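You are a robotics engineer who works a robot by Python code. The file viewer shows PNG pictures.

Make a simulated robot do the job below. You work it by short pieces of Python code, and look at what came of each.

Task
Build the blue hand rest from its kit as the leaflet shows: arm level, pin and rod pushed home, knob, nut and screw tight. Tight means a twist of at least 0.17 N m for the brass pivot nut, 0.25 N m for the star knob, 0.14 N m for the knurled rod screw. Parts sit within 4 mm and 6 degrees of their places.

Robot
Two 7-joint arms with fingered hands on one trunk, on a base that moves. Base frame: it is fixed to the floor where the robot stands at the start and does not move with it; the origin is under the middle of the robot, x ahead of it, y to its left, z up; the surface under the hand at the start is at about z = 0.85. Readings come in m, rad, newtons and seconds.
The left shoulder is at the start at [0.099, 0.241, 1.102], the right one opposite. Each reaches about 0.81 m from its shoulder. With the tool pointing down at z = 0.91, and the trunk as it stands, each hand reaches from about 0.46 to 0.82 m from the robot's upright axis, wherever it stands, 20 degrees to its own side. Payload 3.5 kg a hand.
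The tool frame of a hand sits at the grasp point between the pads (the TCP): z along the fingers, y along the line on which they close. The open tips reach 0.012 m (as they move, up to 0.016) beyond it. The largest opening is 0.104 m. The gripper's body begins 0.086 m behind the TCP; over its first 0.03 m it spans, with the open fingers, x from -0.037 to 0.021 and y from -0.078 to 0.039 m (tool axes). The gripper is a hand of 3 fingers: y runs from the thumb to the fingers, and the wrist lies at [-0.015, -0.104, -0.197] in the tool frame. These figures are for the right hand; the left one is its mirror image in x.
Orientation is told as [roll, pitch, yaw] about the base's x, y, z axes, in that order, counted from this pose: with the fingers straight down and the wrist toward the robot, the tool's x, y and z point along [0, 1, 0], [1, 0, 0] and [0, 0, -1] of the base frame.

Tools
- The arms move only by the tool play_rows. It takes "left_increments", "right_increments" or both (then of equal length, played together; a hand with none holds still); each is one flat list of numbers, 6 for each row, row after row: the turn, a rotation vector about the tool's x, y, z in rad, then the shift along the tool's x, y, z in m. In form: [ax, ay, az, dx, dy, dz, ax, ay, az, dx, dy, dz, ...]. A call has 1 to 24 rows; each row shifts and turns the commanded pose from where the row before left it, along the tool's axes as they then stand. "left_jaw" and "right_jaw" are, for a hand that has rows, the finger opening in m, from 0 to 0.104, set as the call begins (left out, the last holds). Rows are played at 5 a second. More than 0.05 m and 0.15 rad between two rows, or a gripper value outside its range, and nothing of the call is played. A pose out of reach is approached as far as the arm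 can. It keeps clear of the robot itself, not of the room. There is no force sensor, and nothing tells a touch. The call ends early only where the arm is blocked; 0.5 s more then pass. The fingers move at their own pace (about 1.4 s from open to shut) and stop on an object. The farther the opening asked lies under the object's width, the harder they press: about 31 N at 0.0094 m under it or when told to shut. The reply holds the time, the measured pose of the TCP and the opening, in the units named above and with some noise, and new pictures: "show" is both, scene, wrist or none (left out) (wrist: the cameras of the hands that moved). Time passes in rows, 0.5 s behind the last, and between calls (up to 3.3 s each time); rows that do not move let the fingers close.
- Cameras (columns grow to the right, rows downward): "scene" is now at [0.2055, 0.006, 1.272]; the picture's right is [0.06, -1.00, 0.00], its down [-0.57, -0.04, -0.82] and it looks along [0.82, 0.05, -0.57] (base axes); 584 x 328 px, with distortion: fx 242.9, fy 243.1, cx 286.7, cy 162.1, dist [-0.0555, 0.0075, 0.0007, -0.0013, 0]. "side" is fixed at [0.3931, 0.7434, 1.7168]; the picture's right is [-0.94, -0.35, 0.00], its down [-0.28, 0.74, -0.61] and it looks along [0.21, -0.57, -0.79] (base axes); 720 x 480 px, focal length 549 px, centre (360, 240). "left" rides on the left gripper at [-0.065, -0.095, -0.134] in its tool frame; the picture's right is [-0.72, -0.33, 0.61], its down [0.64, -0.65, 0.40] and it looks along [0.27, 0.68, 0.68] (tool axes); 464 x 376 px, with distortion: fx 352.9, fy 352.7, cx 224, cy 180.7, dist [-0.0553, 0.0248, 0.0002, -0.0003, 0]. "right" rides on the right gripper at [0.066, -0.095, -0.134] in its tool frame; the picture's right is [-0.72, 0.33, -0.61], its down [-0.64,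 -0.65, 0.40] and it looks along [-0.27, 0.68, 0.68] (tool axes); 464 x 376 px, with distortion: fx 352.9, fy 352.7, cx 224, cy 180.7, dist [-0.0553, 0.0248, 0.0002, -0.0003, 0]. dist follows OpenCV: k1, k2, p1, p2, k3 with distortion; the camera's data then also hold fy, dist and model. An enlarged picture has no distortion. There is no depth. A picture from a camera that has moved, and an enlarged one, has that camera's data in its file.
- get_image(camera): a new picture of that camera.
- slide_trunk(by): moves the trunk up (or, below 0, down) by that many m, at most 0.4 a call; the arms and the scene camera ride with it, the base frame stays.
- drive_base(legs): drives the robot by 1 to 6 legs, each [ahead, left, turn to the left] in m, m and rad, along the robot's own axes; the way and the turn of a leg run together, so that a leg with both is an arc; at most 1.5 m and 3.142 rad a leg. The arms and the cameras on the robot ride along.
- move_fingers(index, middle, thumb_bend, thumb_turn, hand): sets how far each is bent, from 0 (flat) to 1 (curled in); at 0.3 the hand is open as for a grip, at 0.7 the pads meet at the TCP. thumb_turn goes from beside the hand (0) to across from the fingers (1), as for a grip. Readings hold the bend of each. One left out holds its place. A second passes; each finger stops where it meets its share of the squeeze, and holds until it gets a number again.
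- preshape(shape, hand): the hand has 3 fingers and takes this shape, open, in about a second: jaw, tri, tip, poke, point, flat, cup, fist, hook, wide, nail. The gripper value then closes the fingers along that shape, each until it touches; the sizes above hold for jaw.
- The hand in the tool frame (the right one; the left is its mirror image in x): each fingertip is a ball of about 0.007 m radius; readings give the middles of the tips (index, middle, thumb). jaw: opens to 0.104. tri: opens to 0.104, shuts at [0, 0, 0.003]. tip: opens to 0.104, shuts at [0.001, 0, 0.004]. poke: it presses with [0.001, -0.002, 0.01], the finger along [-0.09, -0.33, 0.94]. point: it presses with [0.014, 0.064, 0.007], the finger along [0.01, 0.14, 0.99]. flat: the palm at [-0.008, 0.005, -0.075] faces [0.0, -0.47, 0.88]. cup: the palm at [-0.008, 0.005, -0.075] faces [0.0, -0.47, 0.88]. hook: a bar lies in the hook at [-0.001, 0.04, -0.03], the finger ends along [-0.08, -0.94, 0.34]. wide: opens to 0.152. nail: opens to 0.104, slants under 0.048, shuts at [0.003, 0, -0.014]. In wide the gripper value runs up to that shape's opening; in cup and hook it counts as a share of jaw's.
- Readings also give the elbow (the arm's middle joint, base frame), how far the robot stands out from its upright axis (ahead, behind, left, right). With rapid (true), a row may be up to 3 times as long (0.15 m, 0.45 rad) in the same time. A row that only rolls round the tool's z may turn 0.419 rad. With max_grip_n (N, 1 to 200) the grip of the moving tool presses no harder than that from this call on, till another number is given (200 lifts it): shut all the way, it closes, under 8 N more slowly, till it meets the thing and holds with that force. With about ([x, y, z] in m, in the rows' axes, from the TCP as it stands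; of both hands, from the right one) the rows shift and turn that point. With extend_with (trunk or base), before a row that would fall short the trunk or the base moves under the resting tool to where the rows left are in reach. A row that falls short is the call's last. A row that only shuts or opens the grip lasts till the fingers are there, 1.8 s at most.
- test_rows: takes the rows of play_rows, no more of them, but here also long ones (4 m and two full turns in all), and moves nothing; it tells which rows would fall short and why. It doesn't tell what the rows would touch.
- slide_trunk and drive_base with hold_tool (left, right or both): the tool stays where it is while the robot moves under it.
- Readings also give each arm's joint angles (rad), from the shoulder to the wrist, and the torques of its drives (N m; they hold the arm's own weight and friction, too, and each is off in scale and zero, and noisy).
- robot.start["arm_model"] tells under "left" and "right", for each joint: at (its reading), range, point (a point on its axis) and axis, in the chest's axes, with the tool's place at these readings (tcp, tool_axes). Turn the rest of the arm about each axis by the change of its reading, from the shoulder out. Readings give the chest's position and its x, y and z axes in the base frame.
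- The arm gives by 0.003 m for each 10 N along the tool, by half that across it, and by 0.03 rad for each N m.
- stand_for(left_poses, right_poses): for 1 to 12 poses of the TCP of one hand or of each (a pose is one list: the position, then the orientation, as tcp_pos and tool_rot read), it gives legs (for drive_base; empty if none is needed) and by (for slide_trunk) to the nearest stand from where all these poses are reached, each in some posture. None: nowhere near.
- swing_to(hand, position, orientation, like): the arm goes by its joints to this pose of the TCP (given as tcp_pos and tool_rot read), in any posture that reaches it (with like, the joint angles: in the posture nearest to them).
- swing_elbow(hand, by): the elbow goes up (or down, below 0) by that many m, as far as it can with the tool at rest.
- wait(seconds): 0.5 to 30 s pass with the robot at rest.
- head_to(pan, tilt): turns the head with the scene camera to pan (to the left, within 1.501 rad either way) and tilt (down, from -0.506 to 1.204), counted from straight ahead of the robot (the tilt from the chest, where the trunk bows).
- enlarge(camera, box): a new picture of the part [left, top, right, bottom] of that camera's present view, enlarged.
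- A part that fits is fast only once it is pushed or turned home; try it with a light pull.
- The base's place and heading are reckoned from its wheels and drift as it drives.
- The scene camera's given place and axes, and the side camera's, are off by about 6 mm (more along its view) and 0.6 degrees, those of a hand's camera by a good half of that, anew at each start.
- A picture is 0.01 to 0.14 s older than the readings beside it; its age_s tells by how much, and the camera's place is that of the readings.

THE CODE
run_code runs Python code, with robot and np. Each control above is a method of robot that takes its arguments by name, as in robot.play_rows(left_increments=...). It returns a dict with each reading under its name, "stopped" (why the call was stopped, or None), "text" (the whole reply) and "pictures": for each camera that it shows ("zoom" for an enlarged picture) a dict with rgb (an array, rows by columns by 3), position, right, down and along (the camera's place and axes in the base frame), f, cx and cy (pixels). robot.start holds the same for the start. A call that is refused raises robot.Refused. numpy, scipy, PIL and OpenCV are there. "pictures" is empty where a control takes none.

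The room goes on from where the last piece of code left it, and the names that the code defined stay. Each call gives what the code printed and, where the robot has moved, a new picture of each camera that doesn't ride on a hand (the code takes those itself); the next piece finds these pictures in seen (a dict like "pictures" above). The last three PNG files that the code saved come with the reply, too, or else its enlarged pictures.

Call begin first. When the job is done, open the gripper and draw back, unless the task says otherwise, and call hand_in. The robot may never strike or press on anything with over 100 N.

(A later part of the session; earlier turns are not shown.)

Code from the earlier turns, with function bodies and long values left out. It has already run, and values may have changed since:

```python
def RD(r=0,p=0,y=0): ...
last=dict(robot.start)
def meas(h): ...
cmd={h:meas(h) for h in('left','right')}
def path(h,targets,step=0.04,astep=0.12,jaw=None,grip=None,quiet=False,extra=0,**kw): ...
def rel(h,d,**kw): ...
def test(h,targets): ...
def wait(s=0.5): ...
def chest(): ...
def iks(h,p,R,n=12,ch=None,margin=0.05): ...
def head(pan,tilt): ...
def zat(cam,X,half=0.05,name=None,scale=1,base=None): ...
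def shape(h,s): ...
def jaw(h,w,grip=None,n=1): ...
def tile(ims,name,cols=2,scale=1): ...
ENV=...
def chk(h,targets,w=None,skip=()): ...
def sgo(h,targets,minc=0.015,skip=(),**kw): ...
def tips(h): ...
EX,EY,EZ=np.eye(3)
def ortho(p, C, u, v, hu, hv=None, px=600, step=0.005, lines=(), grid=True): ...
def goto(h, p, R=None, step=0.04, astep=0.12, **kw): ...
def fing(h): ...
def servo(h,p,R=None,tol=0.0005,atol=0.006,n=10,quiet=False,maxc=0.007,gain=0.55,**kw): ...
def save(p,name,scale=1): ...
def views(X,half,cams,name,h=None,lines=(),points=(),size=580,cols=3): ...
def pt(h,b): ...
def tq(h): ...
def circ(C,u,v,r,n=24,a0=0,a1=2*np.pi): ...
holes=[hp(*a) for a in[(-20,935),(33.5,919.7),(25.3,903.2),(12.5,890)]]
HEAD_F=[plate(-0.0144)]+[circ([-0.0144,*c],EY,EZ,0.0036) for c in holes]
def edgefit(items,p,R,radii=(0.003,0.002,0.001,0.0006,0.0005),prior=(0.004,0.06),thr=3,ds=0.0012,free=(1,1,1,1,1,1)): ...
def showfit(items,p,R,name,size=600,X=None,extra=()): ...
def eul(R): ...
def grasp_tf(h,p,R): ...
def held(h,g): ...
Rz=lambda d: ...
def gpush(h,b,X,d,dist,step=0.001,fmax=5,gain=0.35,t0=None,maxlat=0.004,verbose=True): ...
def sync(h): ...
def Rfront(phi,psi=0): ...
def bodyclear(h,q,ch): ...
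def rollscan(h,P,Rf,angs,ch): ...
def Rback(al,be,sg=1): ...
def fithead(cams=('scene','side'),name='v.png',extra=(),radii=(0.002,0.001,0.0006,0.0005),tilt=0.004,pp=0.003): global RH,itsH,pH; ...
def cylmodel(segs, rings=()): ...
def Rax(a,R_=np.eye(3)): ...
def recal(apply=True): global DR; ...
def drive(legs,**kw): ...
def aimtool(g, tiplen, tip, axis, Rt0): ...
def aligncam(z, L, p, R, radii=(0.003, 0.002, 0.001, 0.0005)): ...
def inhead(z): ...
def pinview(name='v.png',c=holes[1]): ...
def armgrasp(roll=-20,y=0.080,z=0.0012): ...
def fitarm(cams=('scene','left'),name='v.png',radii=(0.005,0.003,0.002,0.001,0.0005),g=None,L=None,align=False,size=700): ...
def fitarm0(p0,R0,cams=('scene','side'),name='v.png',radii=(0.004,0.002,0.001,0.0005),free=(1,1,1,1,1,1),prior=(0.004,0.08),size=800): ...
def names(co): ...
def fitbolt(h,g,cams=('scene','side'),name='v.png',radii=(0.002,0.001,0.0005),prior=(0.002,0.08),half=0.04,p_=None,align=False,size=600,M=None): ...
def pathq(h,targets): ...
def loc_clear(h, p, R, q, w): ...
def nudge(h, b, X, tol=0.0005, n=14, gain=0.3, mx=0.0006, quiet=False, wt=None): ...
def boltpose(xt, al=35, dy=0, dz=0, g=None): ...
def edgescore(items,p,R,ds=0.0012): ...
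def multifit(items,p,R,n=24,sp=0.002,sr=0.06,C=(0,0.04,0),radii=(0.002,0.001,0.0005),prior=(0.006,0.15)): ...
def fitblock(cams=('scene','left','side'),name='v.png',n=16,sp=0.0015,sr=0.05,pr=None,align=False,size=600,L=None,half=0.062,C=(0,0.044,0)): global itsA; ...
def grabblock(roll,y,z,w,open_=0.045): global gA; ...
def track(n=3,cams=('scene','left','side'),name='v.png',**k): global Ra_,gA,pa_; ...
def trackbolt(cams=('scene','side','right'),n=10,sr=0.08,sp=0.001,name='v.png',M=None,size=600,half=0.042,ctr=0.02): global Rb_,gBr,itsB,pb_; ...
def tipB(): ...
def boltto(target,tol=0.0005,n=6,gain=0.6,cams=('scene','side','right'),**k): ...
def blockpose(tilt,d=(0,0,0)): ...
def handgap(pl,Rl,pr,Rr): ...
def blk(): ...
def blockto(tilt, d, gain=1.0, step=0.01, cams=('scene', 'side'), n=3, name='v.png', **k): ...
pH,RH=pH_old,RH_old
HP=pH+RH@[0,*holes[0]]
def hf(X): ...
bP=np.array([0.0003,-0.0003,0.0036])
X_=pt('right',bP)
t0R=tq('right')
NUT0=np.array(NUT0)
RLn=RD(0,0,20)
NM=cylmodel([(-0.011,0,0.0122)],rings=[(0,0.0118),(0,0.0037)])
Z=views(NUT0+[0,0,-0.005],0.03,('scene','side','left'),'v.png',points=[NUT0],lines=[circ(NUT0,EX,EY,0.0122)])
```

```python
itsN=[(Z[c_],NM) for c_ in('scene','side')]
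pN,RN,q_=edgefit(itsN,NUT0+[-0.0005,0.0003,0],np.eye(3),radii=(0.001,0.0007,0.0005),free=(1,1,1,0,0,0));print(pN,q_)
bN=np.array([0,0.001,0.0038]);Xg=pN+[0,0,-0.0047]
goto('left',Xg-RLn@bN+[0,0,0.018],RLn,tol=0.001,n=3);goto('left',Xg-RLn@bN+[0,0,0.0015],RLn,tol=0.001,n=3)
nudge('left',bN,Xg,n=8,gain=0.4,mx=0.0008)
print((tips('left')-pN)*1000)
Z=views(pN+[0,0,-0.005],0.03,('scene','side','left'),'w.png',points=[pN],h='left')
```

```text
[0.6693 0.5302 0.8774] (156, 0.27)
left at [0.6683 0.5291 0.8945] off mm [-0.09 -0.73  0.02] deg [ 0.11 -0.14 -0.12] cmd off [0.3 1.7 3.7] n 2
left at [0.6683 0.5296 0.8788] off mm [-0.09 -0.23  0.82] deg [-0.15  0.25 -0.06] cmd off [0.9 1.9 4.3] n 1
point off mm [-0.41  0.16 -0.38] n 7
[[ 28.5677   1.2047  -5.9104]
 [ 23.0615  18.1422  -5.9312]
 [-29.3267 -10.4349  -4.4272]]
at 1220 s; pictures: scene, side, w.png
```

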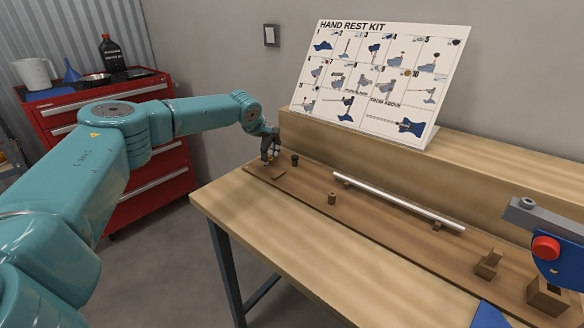

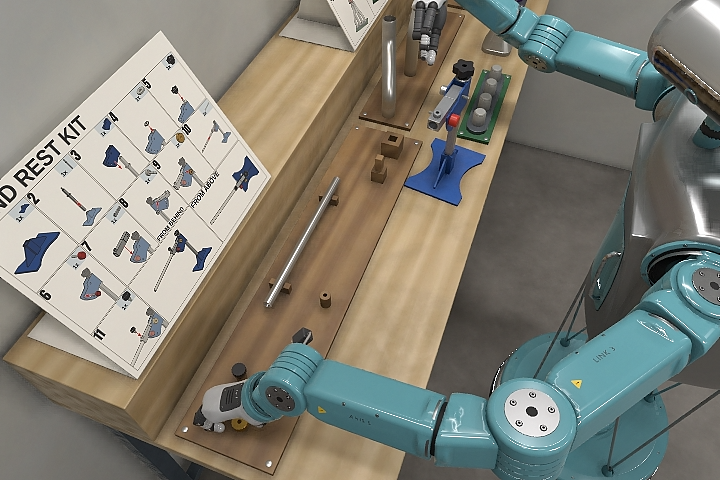

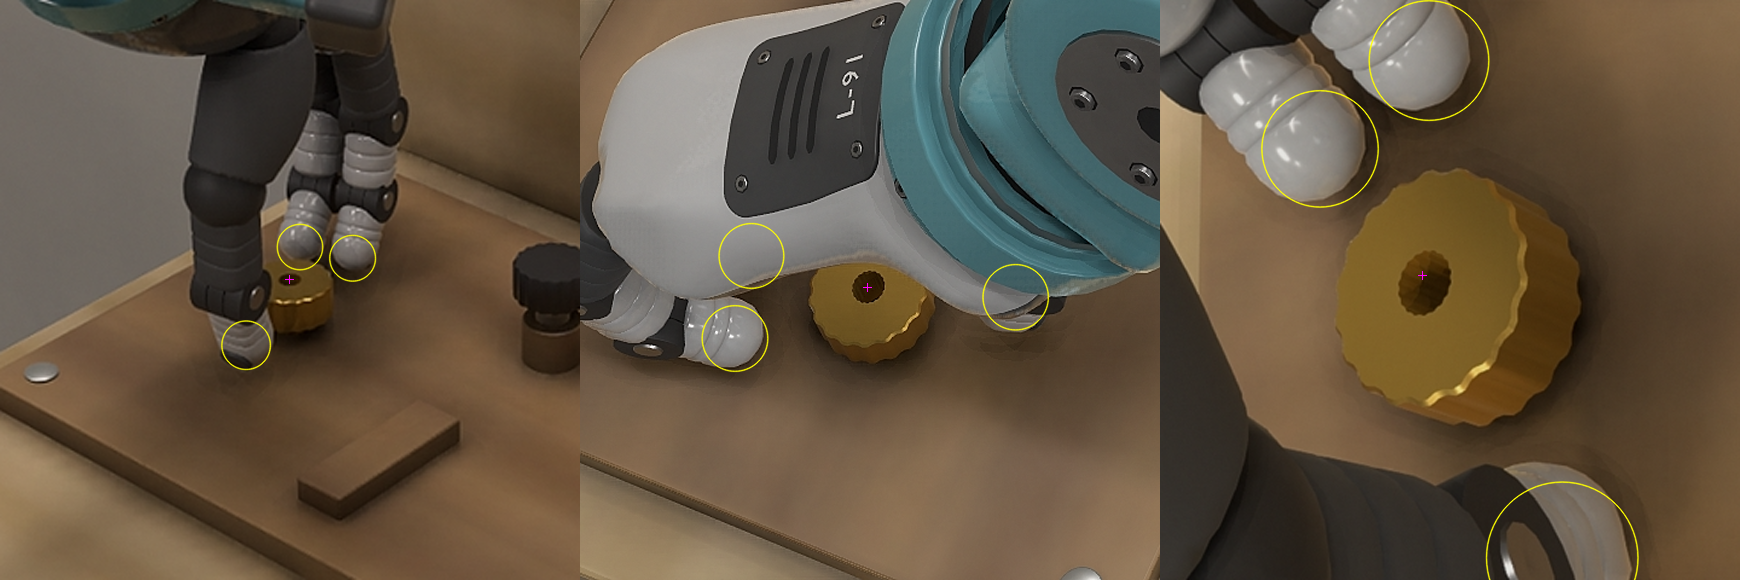

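```python
jaw('left',0.028,grip=200);jaw('left',0.016);fing('left');print((tips('left')-pN)*1000)
gN=grasp_tf('left',pN,RN)
rel('left',[0,0,0.015],step=0.005,quiet=True);fing('left')
NM=cylmodel([(-0.0105,-0.0005,0.012),(-0.0155,-0.011,0.006)],rings=[(0,0.0116),(0,0.0034)])
def tracknut(cams=('scene','side','left'),n=6,sr=0.04,sp=0.001,name='v.png',M=None,size=600,half=0.025,align=False):
    global gN,pn_,Rn_,itsN
    p_,R_=held('left',gN);Xc=p_+R_@[0,0,-0.006]
    zs=[zat(c,Xc,half) for c in cams]
    if align: zs=[aligncam(z,HEAD_F,pH,RH) if z['cam'] in('left','right') else z for z in zs]
    itsN=[(z,(M or {}).get(z['cam'],NM)) for z in zs]
    p,R,q=multifit(itsN,p_,R_,n,sp,sr,C=(0,0,-0.006),prior=(0.002,0.08),radii=(0.0012,0.0007,0.0005));R=Rax(R[:,2],R_);pn_,Rn_=p,R
    gN=grasp_tf('left',p,R)
    print('t',last['clock'],q,'nut',p,R[:,2],'in tool',(gN[0]*1000).round(1),gN[1][:,2])
    if name: showfit(itsN,p,R,name,X=Xc,size=size)
tracknut()
```

```text
left w 0.0188 tips [ -8.6  15.5   4.2   9.3  16.5   3.5  -0.3 -15.9   2.1] bend [0.63, 0.63, 0.63, 1.0]
[[ 16.2521  -2.9798  -5.8452]
 [ 11.0909  14.19    -5.1681]
 [-16.0866  -5.8796  -3.5965]]
left w 0.0184 tips [ -8.6  15.5   4.2   9.3  16.5   3.5  -1.  -16.4   3.8] bend [0.63, 0.64, 0.63, 1.0]
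scores [111, 99, 92, 70, 58, 52]
t 1223.0 (186, 0.24) nut [0.6694 0.53   0.893 ] [-0.0618  0.0177  0.9979] in tool [-0.2  1.  -1.1] [ 0.0368 -0.0571 -0.9977]
at 1223 s; pictures: scene, side, v.png
```

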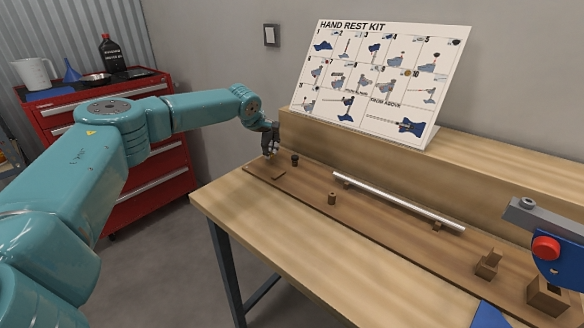

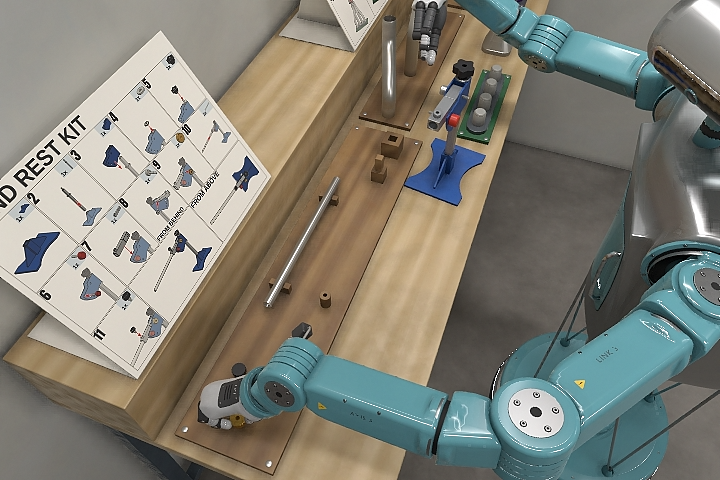

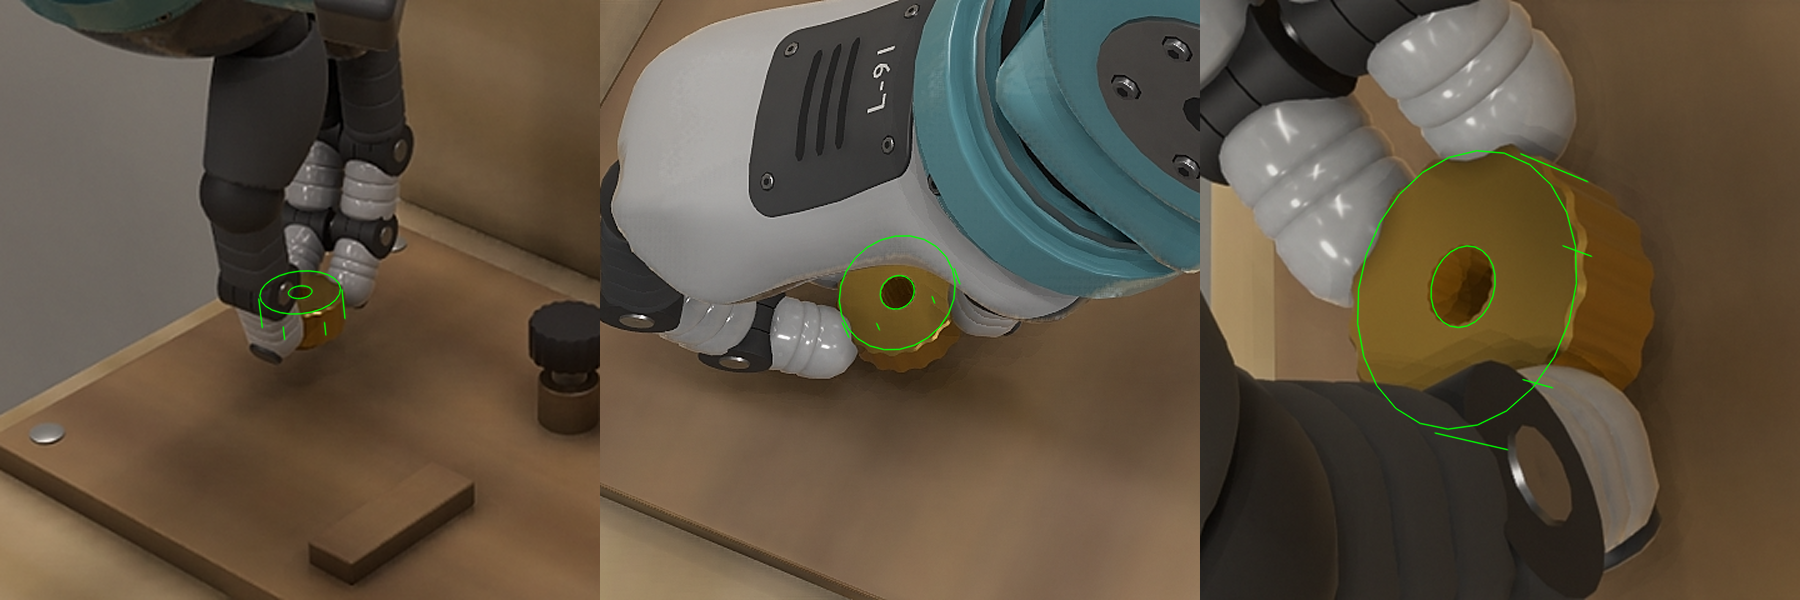

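```python
psi=eul(RH)[2]
rel('left',[0,0,0.06],step=0.02,quiet=True)
def nutpose(phi,x,g=None):
    # left tool pose with the nut's outer face on the pivot axis at head-x = x
    g=g or gN;Rt0=RH@Rfront(phi);g2=(g[0],g[1]);P,Rt,b=aimtool(g2,0.0,HP+RH@[x,0,0],RH[:,0],Rt0);return P,Rt
pre=[([0.62,0.42,1.05],RD(0,-20,10)),([0.56,0.2,1.10],Rfront(70)),([0.48,0.05,1.09],RH@Rfront(70)),nutpose(70,-0.065)]
print(chk('left',pre,w=0.02),test('left',pre)[:300])
for lo,hi in((-20,140),(0,160),(-40,180)):
    print(lo,hi,test('left',pre+[nutpose(a_,-0.047) for a_ in(70,35,lo,35,70,105,hi)])[:260])
```

```text
((0.016, 'pinH', 0), False) left hand would fall short: row 3, 4 (row 3: joint 4 at its end (1 is at the shoulder); short by 0.124 m and 0.105 rad; another posture of the arm reaches the last pose; with extend_with the robot looks for a place from which the rows are in reach)
left fingertips at the last pose, as now bent (base
-20 140 left hand would fall short: row 3, 4, 5, 6 (row 3: joint 4 at its end (1 is at the shoulder); short by 0.124 m and 0.105 rad; another posture of the arm reaches the last pose; with extend_with the robot looks for a place from which the rows are in reach)
left 
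0 160 left hand would fall short: row 3, 4, 5, 6 (row 3: joint 4 at its end (1 is at the shoulder); short by 0.124 m and 0.105 rad; another posture of the arm reaches the last pose; with extend_with the robot looks for a place from which the rows are in reach)
left 
-40 180 left hand would fall short: row 3, 4, 5, 6 (row 3: joint 4 at its end (1 is at the shoulder); short by 0.124 m and 0.105 rad; another posture of the arm reaches the last pose; with extend_with the robot looks for a place from which the rows are in reach)
left
at 1224 s; pictures: scene, side
```

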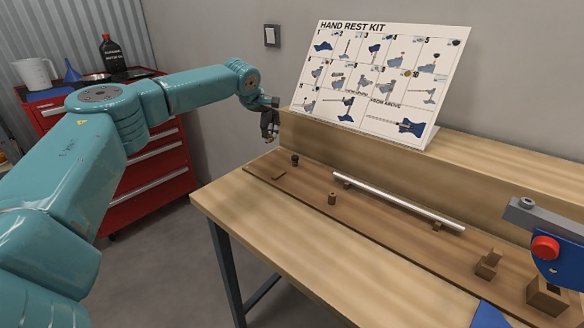

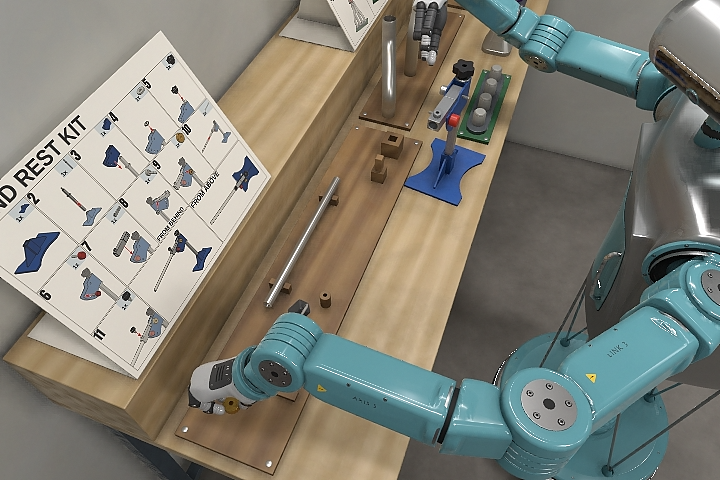

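```python
t_,Rc_=chest();print(t_,last['robot x, y, heading'],last['trunk travel left (down, up)'])
angs=list(range(-120,241,20));print(' '*22,' '.join(str(a_) for a_ in angs))
def chat(dx,dy,dz=0,yaw=0):
    b=np.r_[last['robot x, y, heading'][:2],0];Q=Rz(yaw);return (b+Q@(t_-b)+[dx,dy,dz],Q@Rc_)
def rightok(ch_):
    s=''
    for al,be in((25,10),(35,10),(45,10),(35,17),(45,17)):
        Rt=RH@Rback(al,be);P=HP+RH@[0.023,0,0]-Rt@[0,0,0.0035]
        qs=[q for q in iks('right',P,Rt,5,ch_,0.08) if bodyclear('right',q,ch_)>0.02]
        s+='#' if qs else '.'
    return s
for dx,dy,dz,yw in((0,0,0,0),(-0.03,0,0,0),(-0.06,0,0,0),(-0.09,0,0,0),(-0.03,0.06,0,0),(-0.06,0.06,0,0),(-0.06,-0.06,0,0),(-0.03,0,0.1,0),(-0.03,0,0,15),(-0.06,0,0,15),(-0.09,0,0,15)):
    ch_=chat(dx,dy,dz,yw)
    P=HP+RH@[-0.045,0,0]
    print((dx,dy,dz,yw),rollscan('left',P,lambda a_:RH@Rfront(a_),angs,ch_),rightok(ch_))
```

```text
[ 0.0955 -0.0009  1.1032] [0.0153, 0.0007, -0.003] [-0.2, 0.554]
                       -120 -100 -80 -60 -40 -20 0 20 40 60 80 100 120 140 160 180 200 220 240
(0, 0, 0, 0) ....#######........ #####
(-0.03, 0, 0, 0) ....###########.#.. #####
(-0.06, 0, 0, 0) ....###########.... #####
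(-0.09, 0, 0, 0) ....############... #####
(-0.03, 0.06, 0, 0) .....###########... #####
(-0.06, 0.06, 0, 0) .....###########... #####
(-0.06, -0.06, 0, 0) #.##############..# #####
(-0.03, 0, 0.1, 0) ...############.... #####
(-0.03, 0, 0, 15) ......#######...... #####
(-0.06, 0, 0, 15) ......#########.... #####
(-0.09, 0, 0, 15) ......#########.... #####
at 1224 s; pictures: none, as the robot has not moved
```

```python
print(sgo('right',[([0.61,-0.17,1.22],cmd['right'][1])]))
print(sgo('left',[([0.66,0.50,1.06],RLn)]))
drive([[-0.06,0,0]])
recal()
head(-0.15,0.35);fithead(name='v.png');HP=pH+RH@[0,*holes[0]];fing('left')
```

```text
right pos [ 0.6077 -0.1706  1.2183] rpy [ 17.3 -41.8  81.1] err mm [-2.3 -0.6 -1.7] deg [ 0.1 -0.1  0. ] w 0.027 q [ 2.02  0.32 -0.58  0.28  2.09 -1.88 -0.92]
True
left pos [0.6604 0.4981 1.056 ] rpy [-0.3  0.1 19.9] err mm [ 0.4 -1.9 -4. ] deg [-0.4 -0.  -0.1] w 0.0182 q [ 2.23  0.99 -1.76  1.1   1.43 -1.25  0.46]
True
[-0.0431, 0.0001, 0.003] [0.033, 0.0002, 1.1077]
drift [0.4013 0.2081 1.0407] rms 0.12 [77, 71]
head [ 0.5166 -0.1325  1.0954] [-0.22 -0.14 -7.95] (396, 0.13)
left w 0.018 tips [ -9.9  16.2   4.2   8.7  15.6   4.   -0.2 -16.8   2.8] bend [0.63, 0.64, 0.63, 1.0]
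at 1236 s; pictures: scene, side, v.png
```

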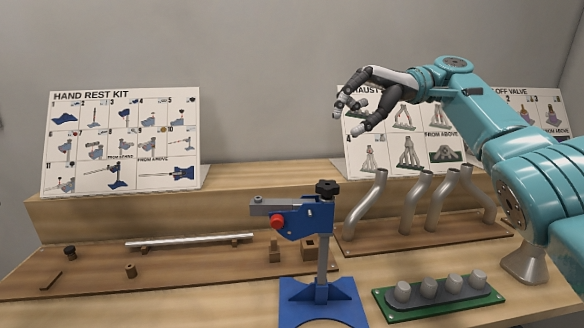

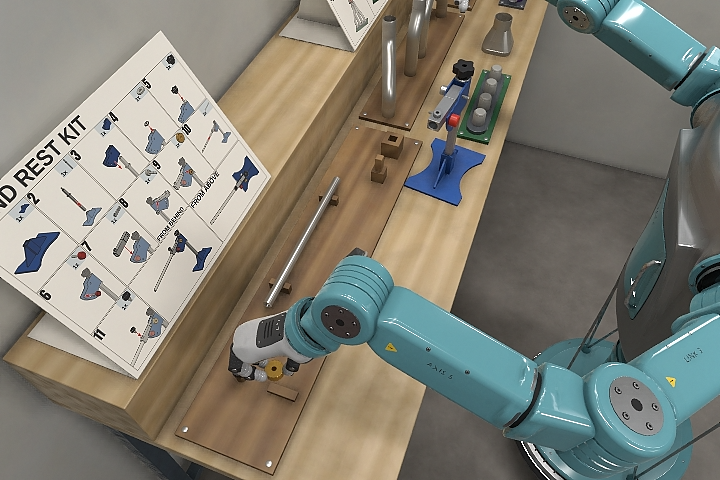

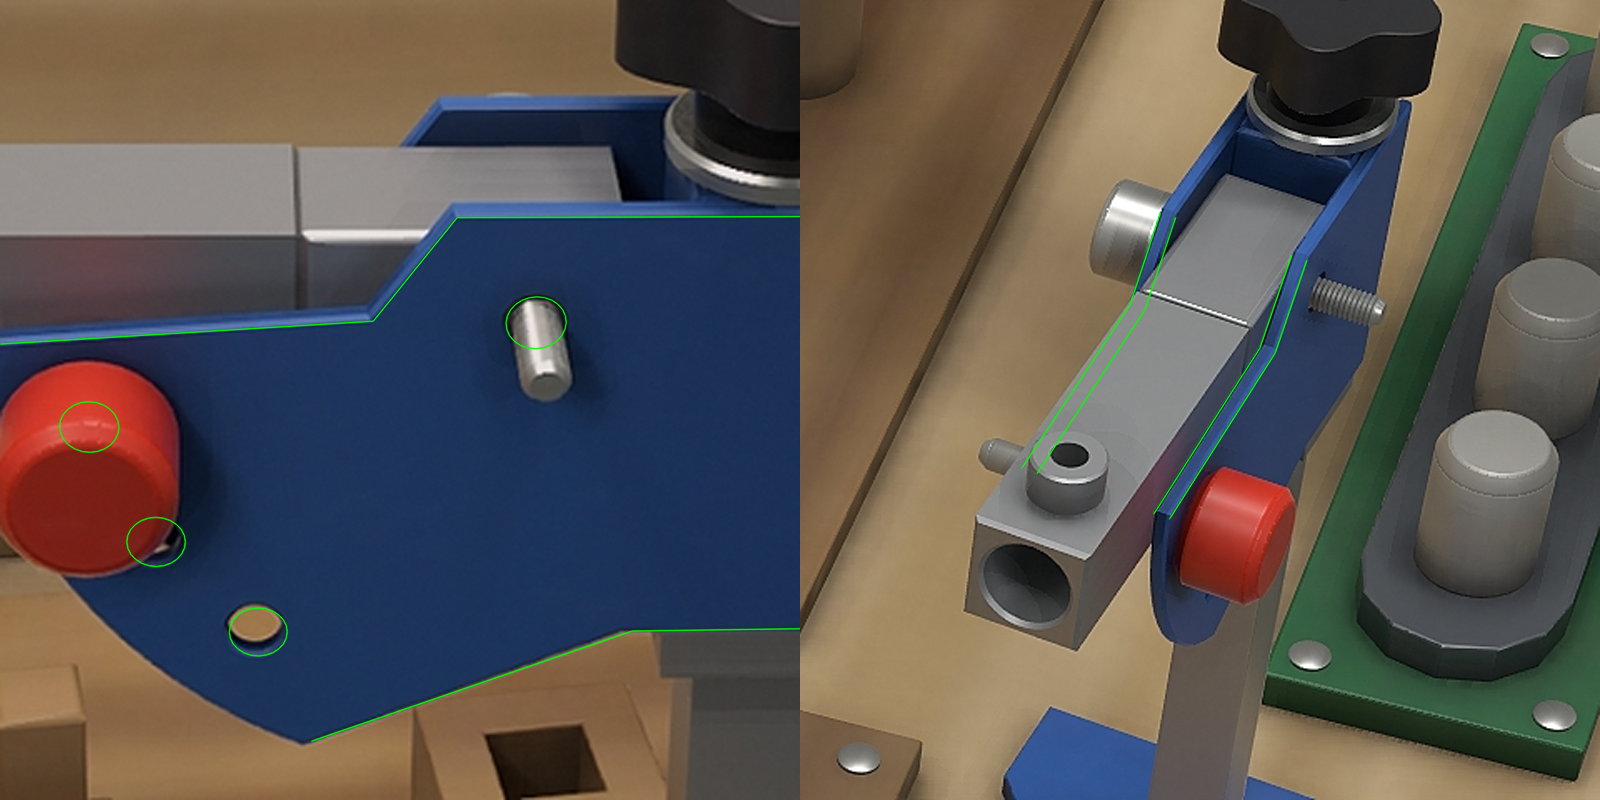

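```python
def holdpose(al,be,x=0.0225):
    Rt=RH@Rback(al,be);return HP+RH@[x,0,0]-Rt@bP,Rt
for al,be in((42,17),(42,12),(35,12),(35,8)):
    Ph,Rh=holdpose(al,be)
    tg=[(Ph+RH@[0.02,-0.03,0.085],Rh),(Ph+RH@[0.018,-0.005,0.03],Rh),(Ph+RH@[0.012,0,0],Rh),(Ph,Rh)]
    print(al,be,test('right',tg)[:170].replace('\n',' '),pathq('right',tg).round(2),loc_clear('right',Ph+RH@[0.012,0,0],Rh,pathq('right',tg),0.025))
for ph0 in(70,40,10):
    pre=[([0.58,0.36,1.08],RD(0,-30,0)),([0.52,0.1,1.12],Rz(-15)@Rfront(ph0)),([0.45,-0.03,1.10],RH@Rfront(ph0)),nutpose(ph0,-0.065)]
    print(ph0,chk('left',pre,w=0.02),test('left',pre)[:300].replace('\n',' '))
    for lo,hi in((-20,140),(0,160),(-40,180)):
        print('   ',lo,hi,test('left',pre+[nutpose(a_,-0.047) for a_ in(ph0,lo,35,70,105,hi)])[:200].replace('\n',' '))
```

```text
42 17 every row is in reach right fingertips at the last pose, as now bent (base frame): [[0.544, -0.09, 1.094], [0.561, -0.142, 1.112], [0.539, -0.123, 1.066]] [ 1.49  0.4  -0.55  0.95  2.12 -1.58 -0.87] (0.007, 0)
42 12 every row is in reach right fingertips at the last pose, as now bent (base frame): [[0.544, -0.09, 1.094], [0.557, -0.143, 1.113], [0.539, -0.123, 1.066]] [ 1.45  0.45 -0.54  1.09  2.09 -1.48 -0.86] (0.006, 0)
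35 12 every row is in reach right fingertips at the last pose, as now bent (base frame): [[0.545, -0.089, 1.092], [0.557, -0.139, 1.117], [0.539, -0.124, 1.068]] [ 1.52  0.45 -0.61  1.06  2.04 -1.52 -0.8 ] (0.006, 0)
35 8 every row is in reach right fingertips at the last pose, as now bent (base frame): [[0.545, -0.089, 1.092], [0.554, -0.139, 1.118], [0.539, -0.124, 1.068]] [ 1.49  0.49 -0.61  1.16  2.02 -1.46 -0.79] (0.006, 0)
70 ((0.025, 'bracket', 0), True) every row is in reach left fingertips at the last pose, as now bent (base frame): [[0.461, -0.112, 1.075], [0.462, -0.106, 1.092], [0.463, -0.078, 1.072]]
    -20 140 every row is in reach left fingertips at the last pose, as now bent (base frame): [[0.481, -0.101, 1.062], [0.479, -0.115, 1.073], [0.48, -0.086, 1.092]]
    0 160 every row is in reach left fingertips at the last pose, as now bent (base frame): [[0.482, -0.095, 1.062], [0.479, -0.112, 1.068], [0.479, -0.092, 1.095]]
    -40 180 every row is in reach left fingertips at the last pose, as now bent (base frame): [[0.483, -0.09, 1.063], [0.48, -0.108, 1.064], [0.478, -0.098, 1.096]]
40 ((0.025, 'bracket', 1), True) every row is in reach left fingertips at the last pose, as now bent (base frame): [[0.462, -0.112, 1.084], [0.463, -0.098, 1.095], [0.462, -0.084, 1.064]]
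    -20 140 every row is in reach left fingertips at the last pose, as now bent (base frame): [[0.481, -0.101, 1.062], [0.479, -0.115, 1.073], [0.48, -0.086, 1.092]]
    0 160 every row is in reach left fingertips at the last pose, as now bent (base frame): [[0.482, -0.095, 1.061], [0.479, -0.112, 1.068], [0.479, -0.092, 1.095]]
    -40 180 every row is in reach left fingertips at the last pose, as now bent (base frame): [[0.483, -0.09, 1.063], [0.48, -0.107, 1.063], [0.478, -0.098, 1.096]]
10 ((0.024, 'bracket', 1), True) every row is in reach left fingertips at the last pose, as now bent (base frame): [[0.462, -0.107, 1.091], [0.464, -0.089, 1.094], [0.461, -0.092, 1.06]]
    -20 140 every row is in reach left fingertips at the last pose, as now bent (base frame): [[0.481, -0.101, 1.062], [0.479, -0.115, 1.073], [0.48, -0.086, 1.092]]
    0 160 every row is in reach left fingertips at the last pose, as now bent (base frame): [[0.482, -0.095, 1.062], [0.479, -0.112, 1.068], [0.479, -0.092, 1.095]]
    -40 180 every row is in reach left fingertips at the last pose, as now bent (base frame): [[0.483, -0.09, 1.064], [0.48, -0.108, 1.064], [0.478, -0.098, 1.096]]
at 1236 s; pictures: scene, side
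```

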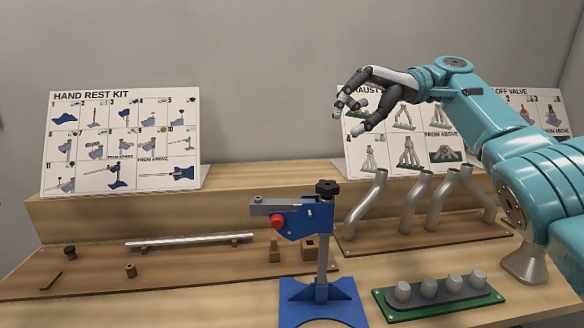

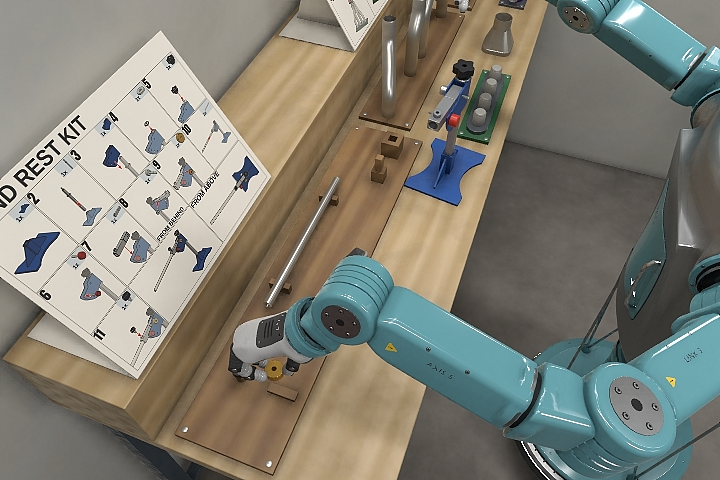

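```python
ph0=10
pre=[([0.58,0.36,1.08],RD(0,-30,0)),([0.52,0.1,1.12],Rz(-15)@Rfront(ph0)),([0.45,-0.03,1.10],RH@Rfront(ph0)),nutpose(ph0,-0.062)]
print(sgo('left',pre[:2],step=0.03,astep=0.1));print(last['left_elbow'])
print(sgo('left',pre[2:],step=0.02,astep=0.1));print(last['left_elbow']);fing('left')
tracknut(n=8,align=False)
def nutrel(): return hf(pn_+Rn_@[0,0,-0.016]),(RH.T@-Rn_[:,2]).round(3)
print(nutrel())
```

```text
left pos [0.5207 0.099  1.1182] rpy [  91.8  -80.  -106.6] err mm [ 0.7 -1.  -1.8] deg [-0.1 -0.3  0.2] w 0.0172 q [ 1.63  0.85 -1.72  2.24 -1.01 -1.24  1.82]
True
[0.2683, 0.4528, 1.0647]
left pos [ 0.4603 -0.0958  1.0772] rpy [ 73.9 -80.  -79.7] err mm [-0.1 -1.6 -2.1] deg [-0.2  0.1 -0.2] w 0.0172 q [ 1.4   0.05 -1.66  1.96 -1.   -1.65  1.26]
True
[0.3324, 0.2251, 0.9862]
left w 0.0172 tips [ -7.7  16.2   4.3   9.   15.3   4.   -0.2 -16.8   2.8] bend [0.63, 0.64, 0.63, 1.0]
scores [106, 90, 90, 89, 86, 79, 58, 38]
t 1242.7 (165, 0.2) nut [ 0.4623 -0.0952  1.0793] [-0.9927  0.0961  0.0733] in tool [1.1 2.  1.8] [ 0.0037  0.0249 -0.9997]
(array([-43.1,   0.4,  -2.3]), array([ 0.996,  0.043, -0.076]))
at 1243 s; pictures: scene, side, v.png
```

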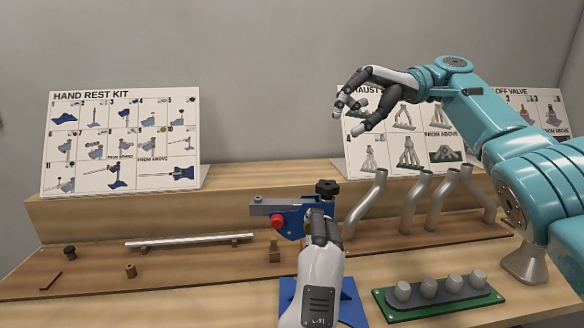

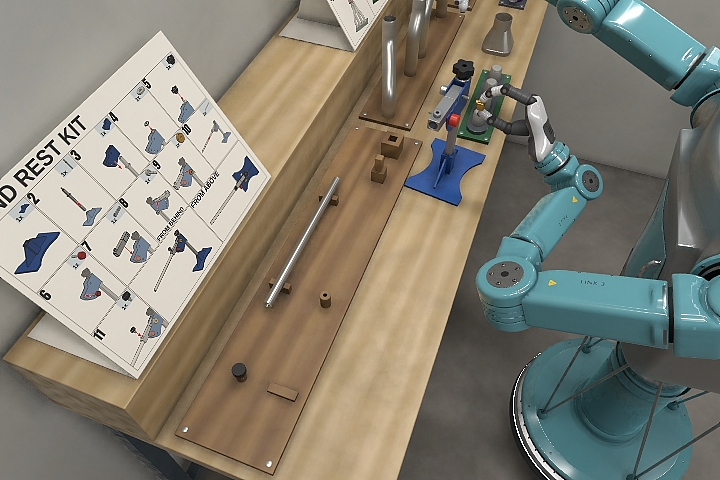

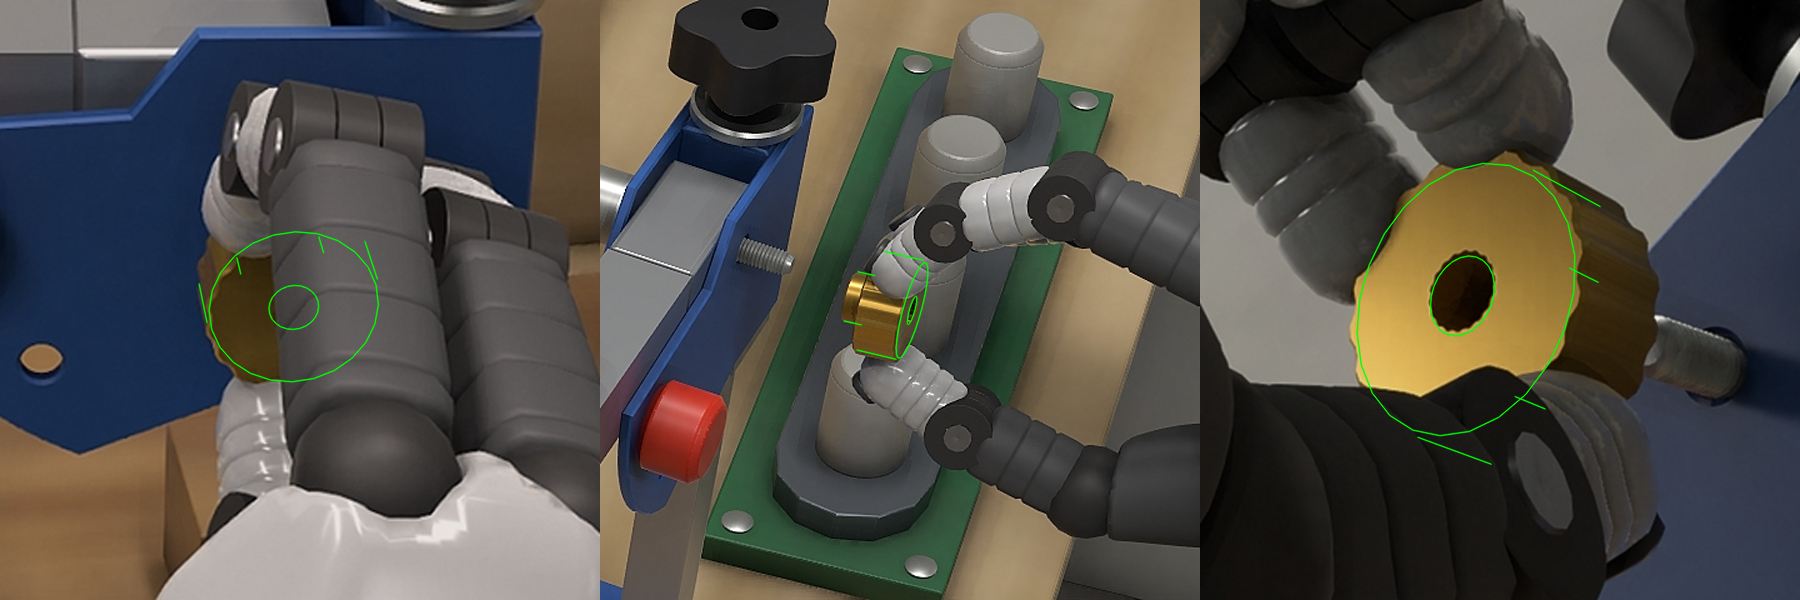

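```python
def axview(cam='side',x0=-0.035,hu=0.03,hv=0.018,px=900,step=0.005):
    C=HP+RH@[x0,0,0];z=inhead(zat(cam,C,hu));c=np.array([x0,*holes[0]]);z=dict(z);z['position']=z['position']-[0,*holes[0]]
    d=-z['position'].copy();d[0]=0;d/=np.linalg.norm(d);v=np.cross(-EX,d);v*=np.sign(v[2] if abs(v[2])>0.3 else -v[1])
    im=ortho(z,[x0,0,0],-EX,v,hu,hv=hv,px=px,step=step);return im,v
gN=(np.array([0.0,0.0012,-0.0005]),np.diag([1,-1,-1.]))
ims=[]
for ph in(10,100):
    P_,R_=nutpose(ph,-0.055)
    path('left',[nutpose(a_,-0.058) for a_ in np.linspace(10,ph,4)[1:]],quiet=True);goto('left',P_,R_,tol=0.001,n=3);wait(0.5)
    im,v=axview();ims.append(im);print(ph,'v',v,'nut by hand',hf(held('left',gN)[0]),'along v',hf(held('left',gN)[0])@v)
    im,v=axview('scene');ims.append(im);print(v)
tile(ims,'v.png',2);print(last['left_elbow'])
```

```text
left at [ 0.4678 -0.0959  1.0774] off mm [ 0.97 -0.55 -1.8 ] deg [-0.19 -0.1  -0.03] cmd off [-0.2  1.7  1.5] n 2
10 v [ 0.     -0.6194  0.7851] nut by hand [-54.1  -0.5  -1.8] along v -1.1033754089761973
[ 0.     -0.986   0.1667]
left at [ 0.4681 -0.0962  1.0823] off mm [ 1.14 -1.82  1.71] deg [-0.18 -0.12  0.1 ] cmd off [0.3 0.9 2.8] n 2
100 v [ 0.     -0.6194  0.7851] nut by hand [-53.6  -1.7   1.7] along v 2.387619778628373
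[ 0.     -0.9862  0.1654]
[0.3307, 0.2862, 1.2191]
at 1255 s; pictures: scene, side, v.png
```

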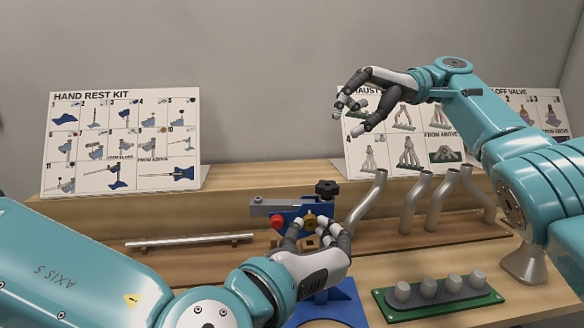

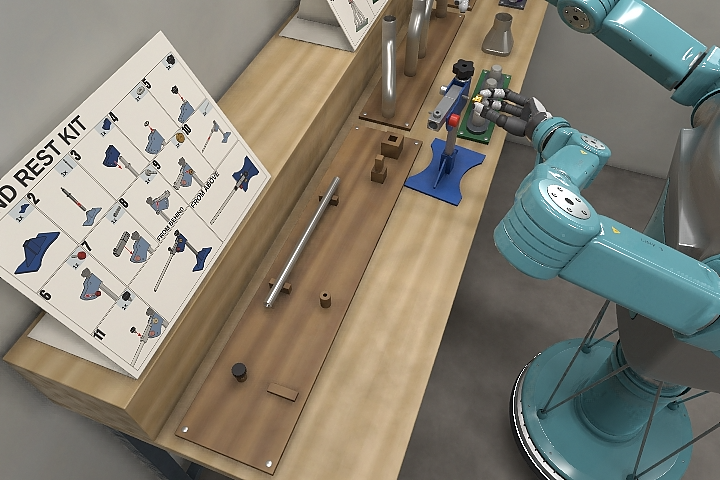

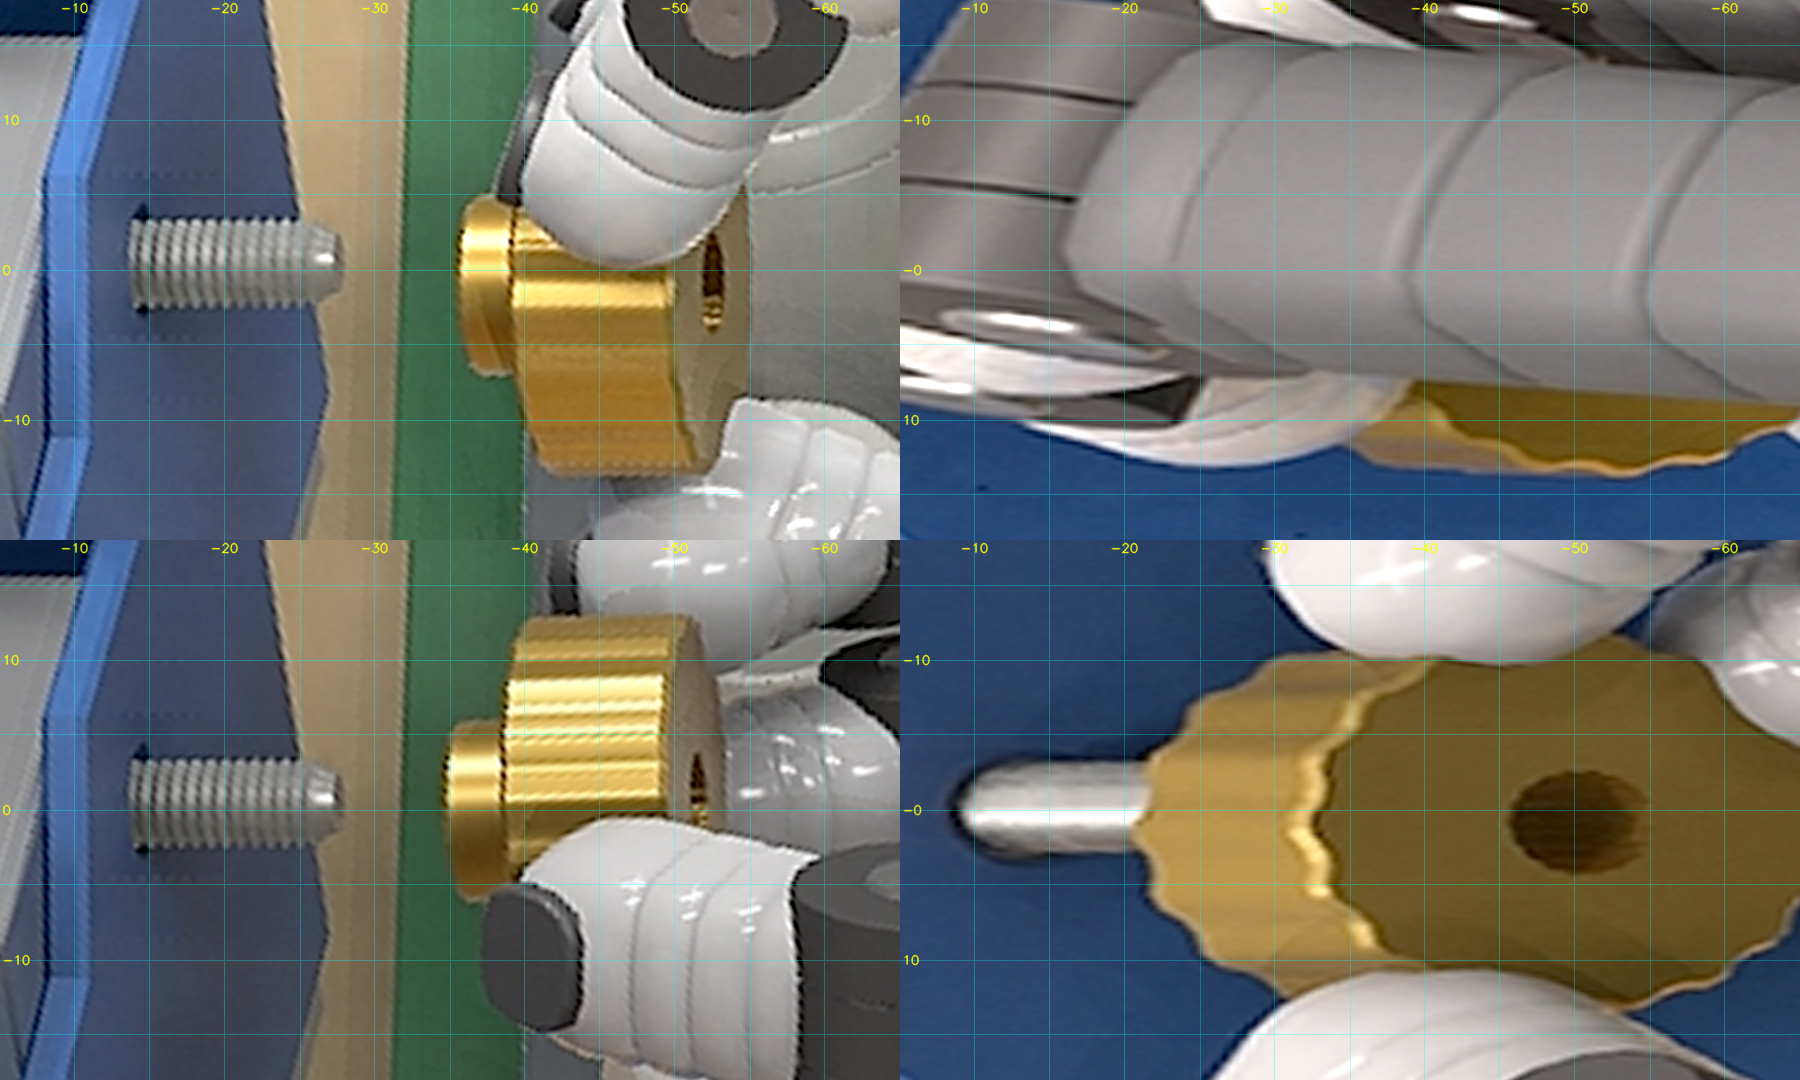

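```python
Ph,Rh=holdpose(42,15,0.0235)
tg=[(Ph+RH@[0.02,-0.03,0.085],Rh),(Ph+RH@[0.018,-0.005,0.03],Rh),(Ph+RH@[0.012,0,0],Rh)]
print(chk('right',tg,w=0.027,skip=('bracket','pinH','armH')));jaw('right',0.029,grip=200)
path('right',tg,step=0.02);servo('right',Ph+RH@[0.012,0,0],Rh,tol=0.001,n=3)
goto('right',Ph+RH@[0.002,0,0],Rh,tol=0.0008,n=2);nudge('right',bP,HP+RH@[0.0235,0,0],n=6,gain=0.4,mx=0.0008)
print(hf(tips('right')))
Z=views(HP+RH@[0.021,0,0],0.03,('scene','side','right'),'v.png',h='right')
im1,_=axview(x0=0.0,hu=0.06,hv=0.02,px=1700);save(im1,'w.png')
```

```text
((0.02, 'post', 2), True)
right pos [ 0.5561 -0.111   1.0824] rpy [ 14.8 -41.8  82.2] err mm [-0.7 -0.8 -1. ] deg [ 0. -0.  0.] w 0.0286 q [ 1.51  0.4  -0.56  0.91  2.1  -1.57 -0.91]
right at [ 0.5564 -0.111   1.0837] off mm [-0.45 -0.8   0.34] deg [ 0.03 -0.06  0.1 ] cmd off [ 1.3 -0.3  0.6] n 2
right at [ 0.5469 -0.1101  1.0837] off mm [-0.04 -1.29  0.37] deg [-0.01  0.03  0.07] cmd off [1.2 0.  0.6] n 1
point off mm [ 0.23 -0.76 -0.72] n 5
[[ 23.8  15.8  14.7]
 [ 45.1 -34.5  31.2]
 [ 24.6 -17.5 -14.9]]
at 1267 s; pictures: scene, side, v.png, w.png
```

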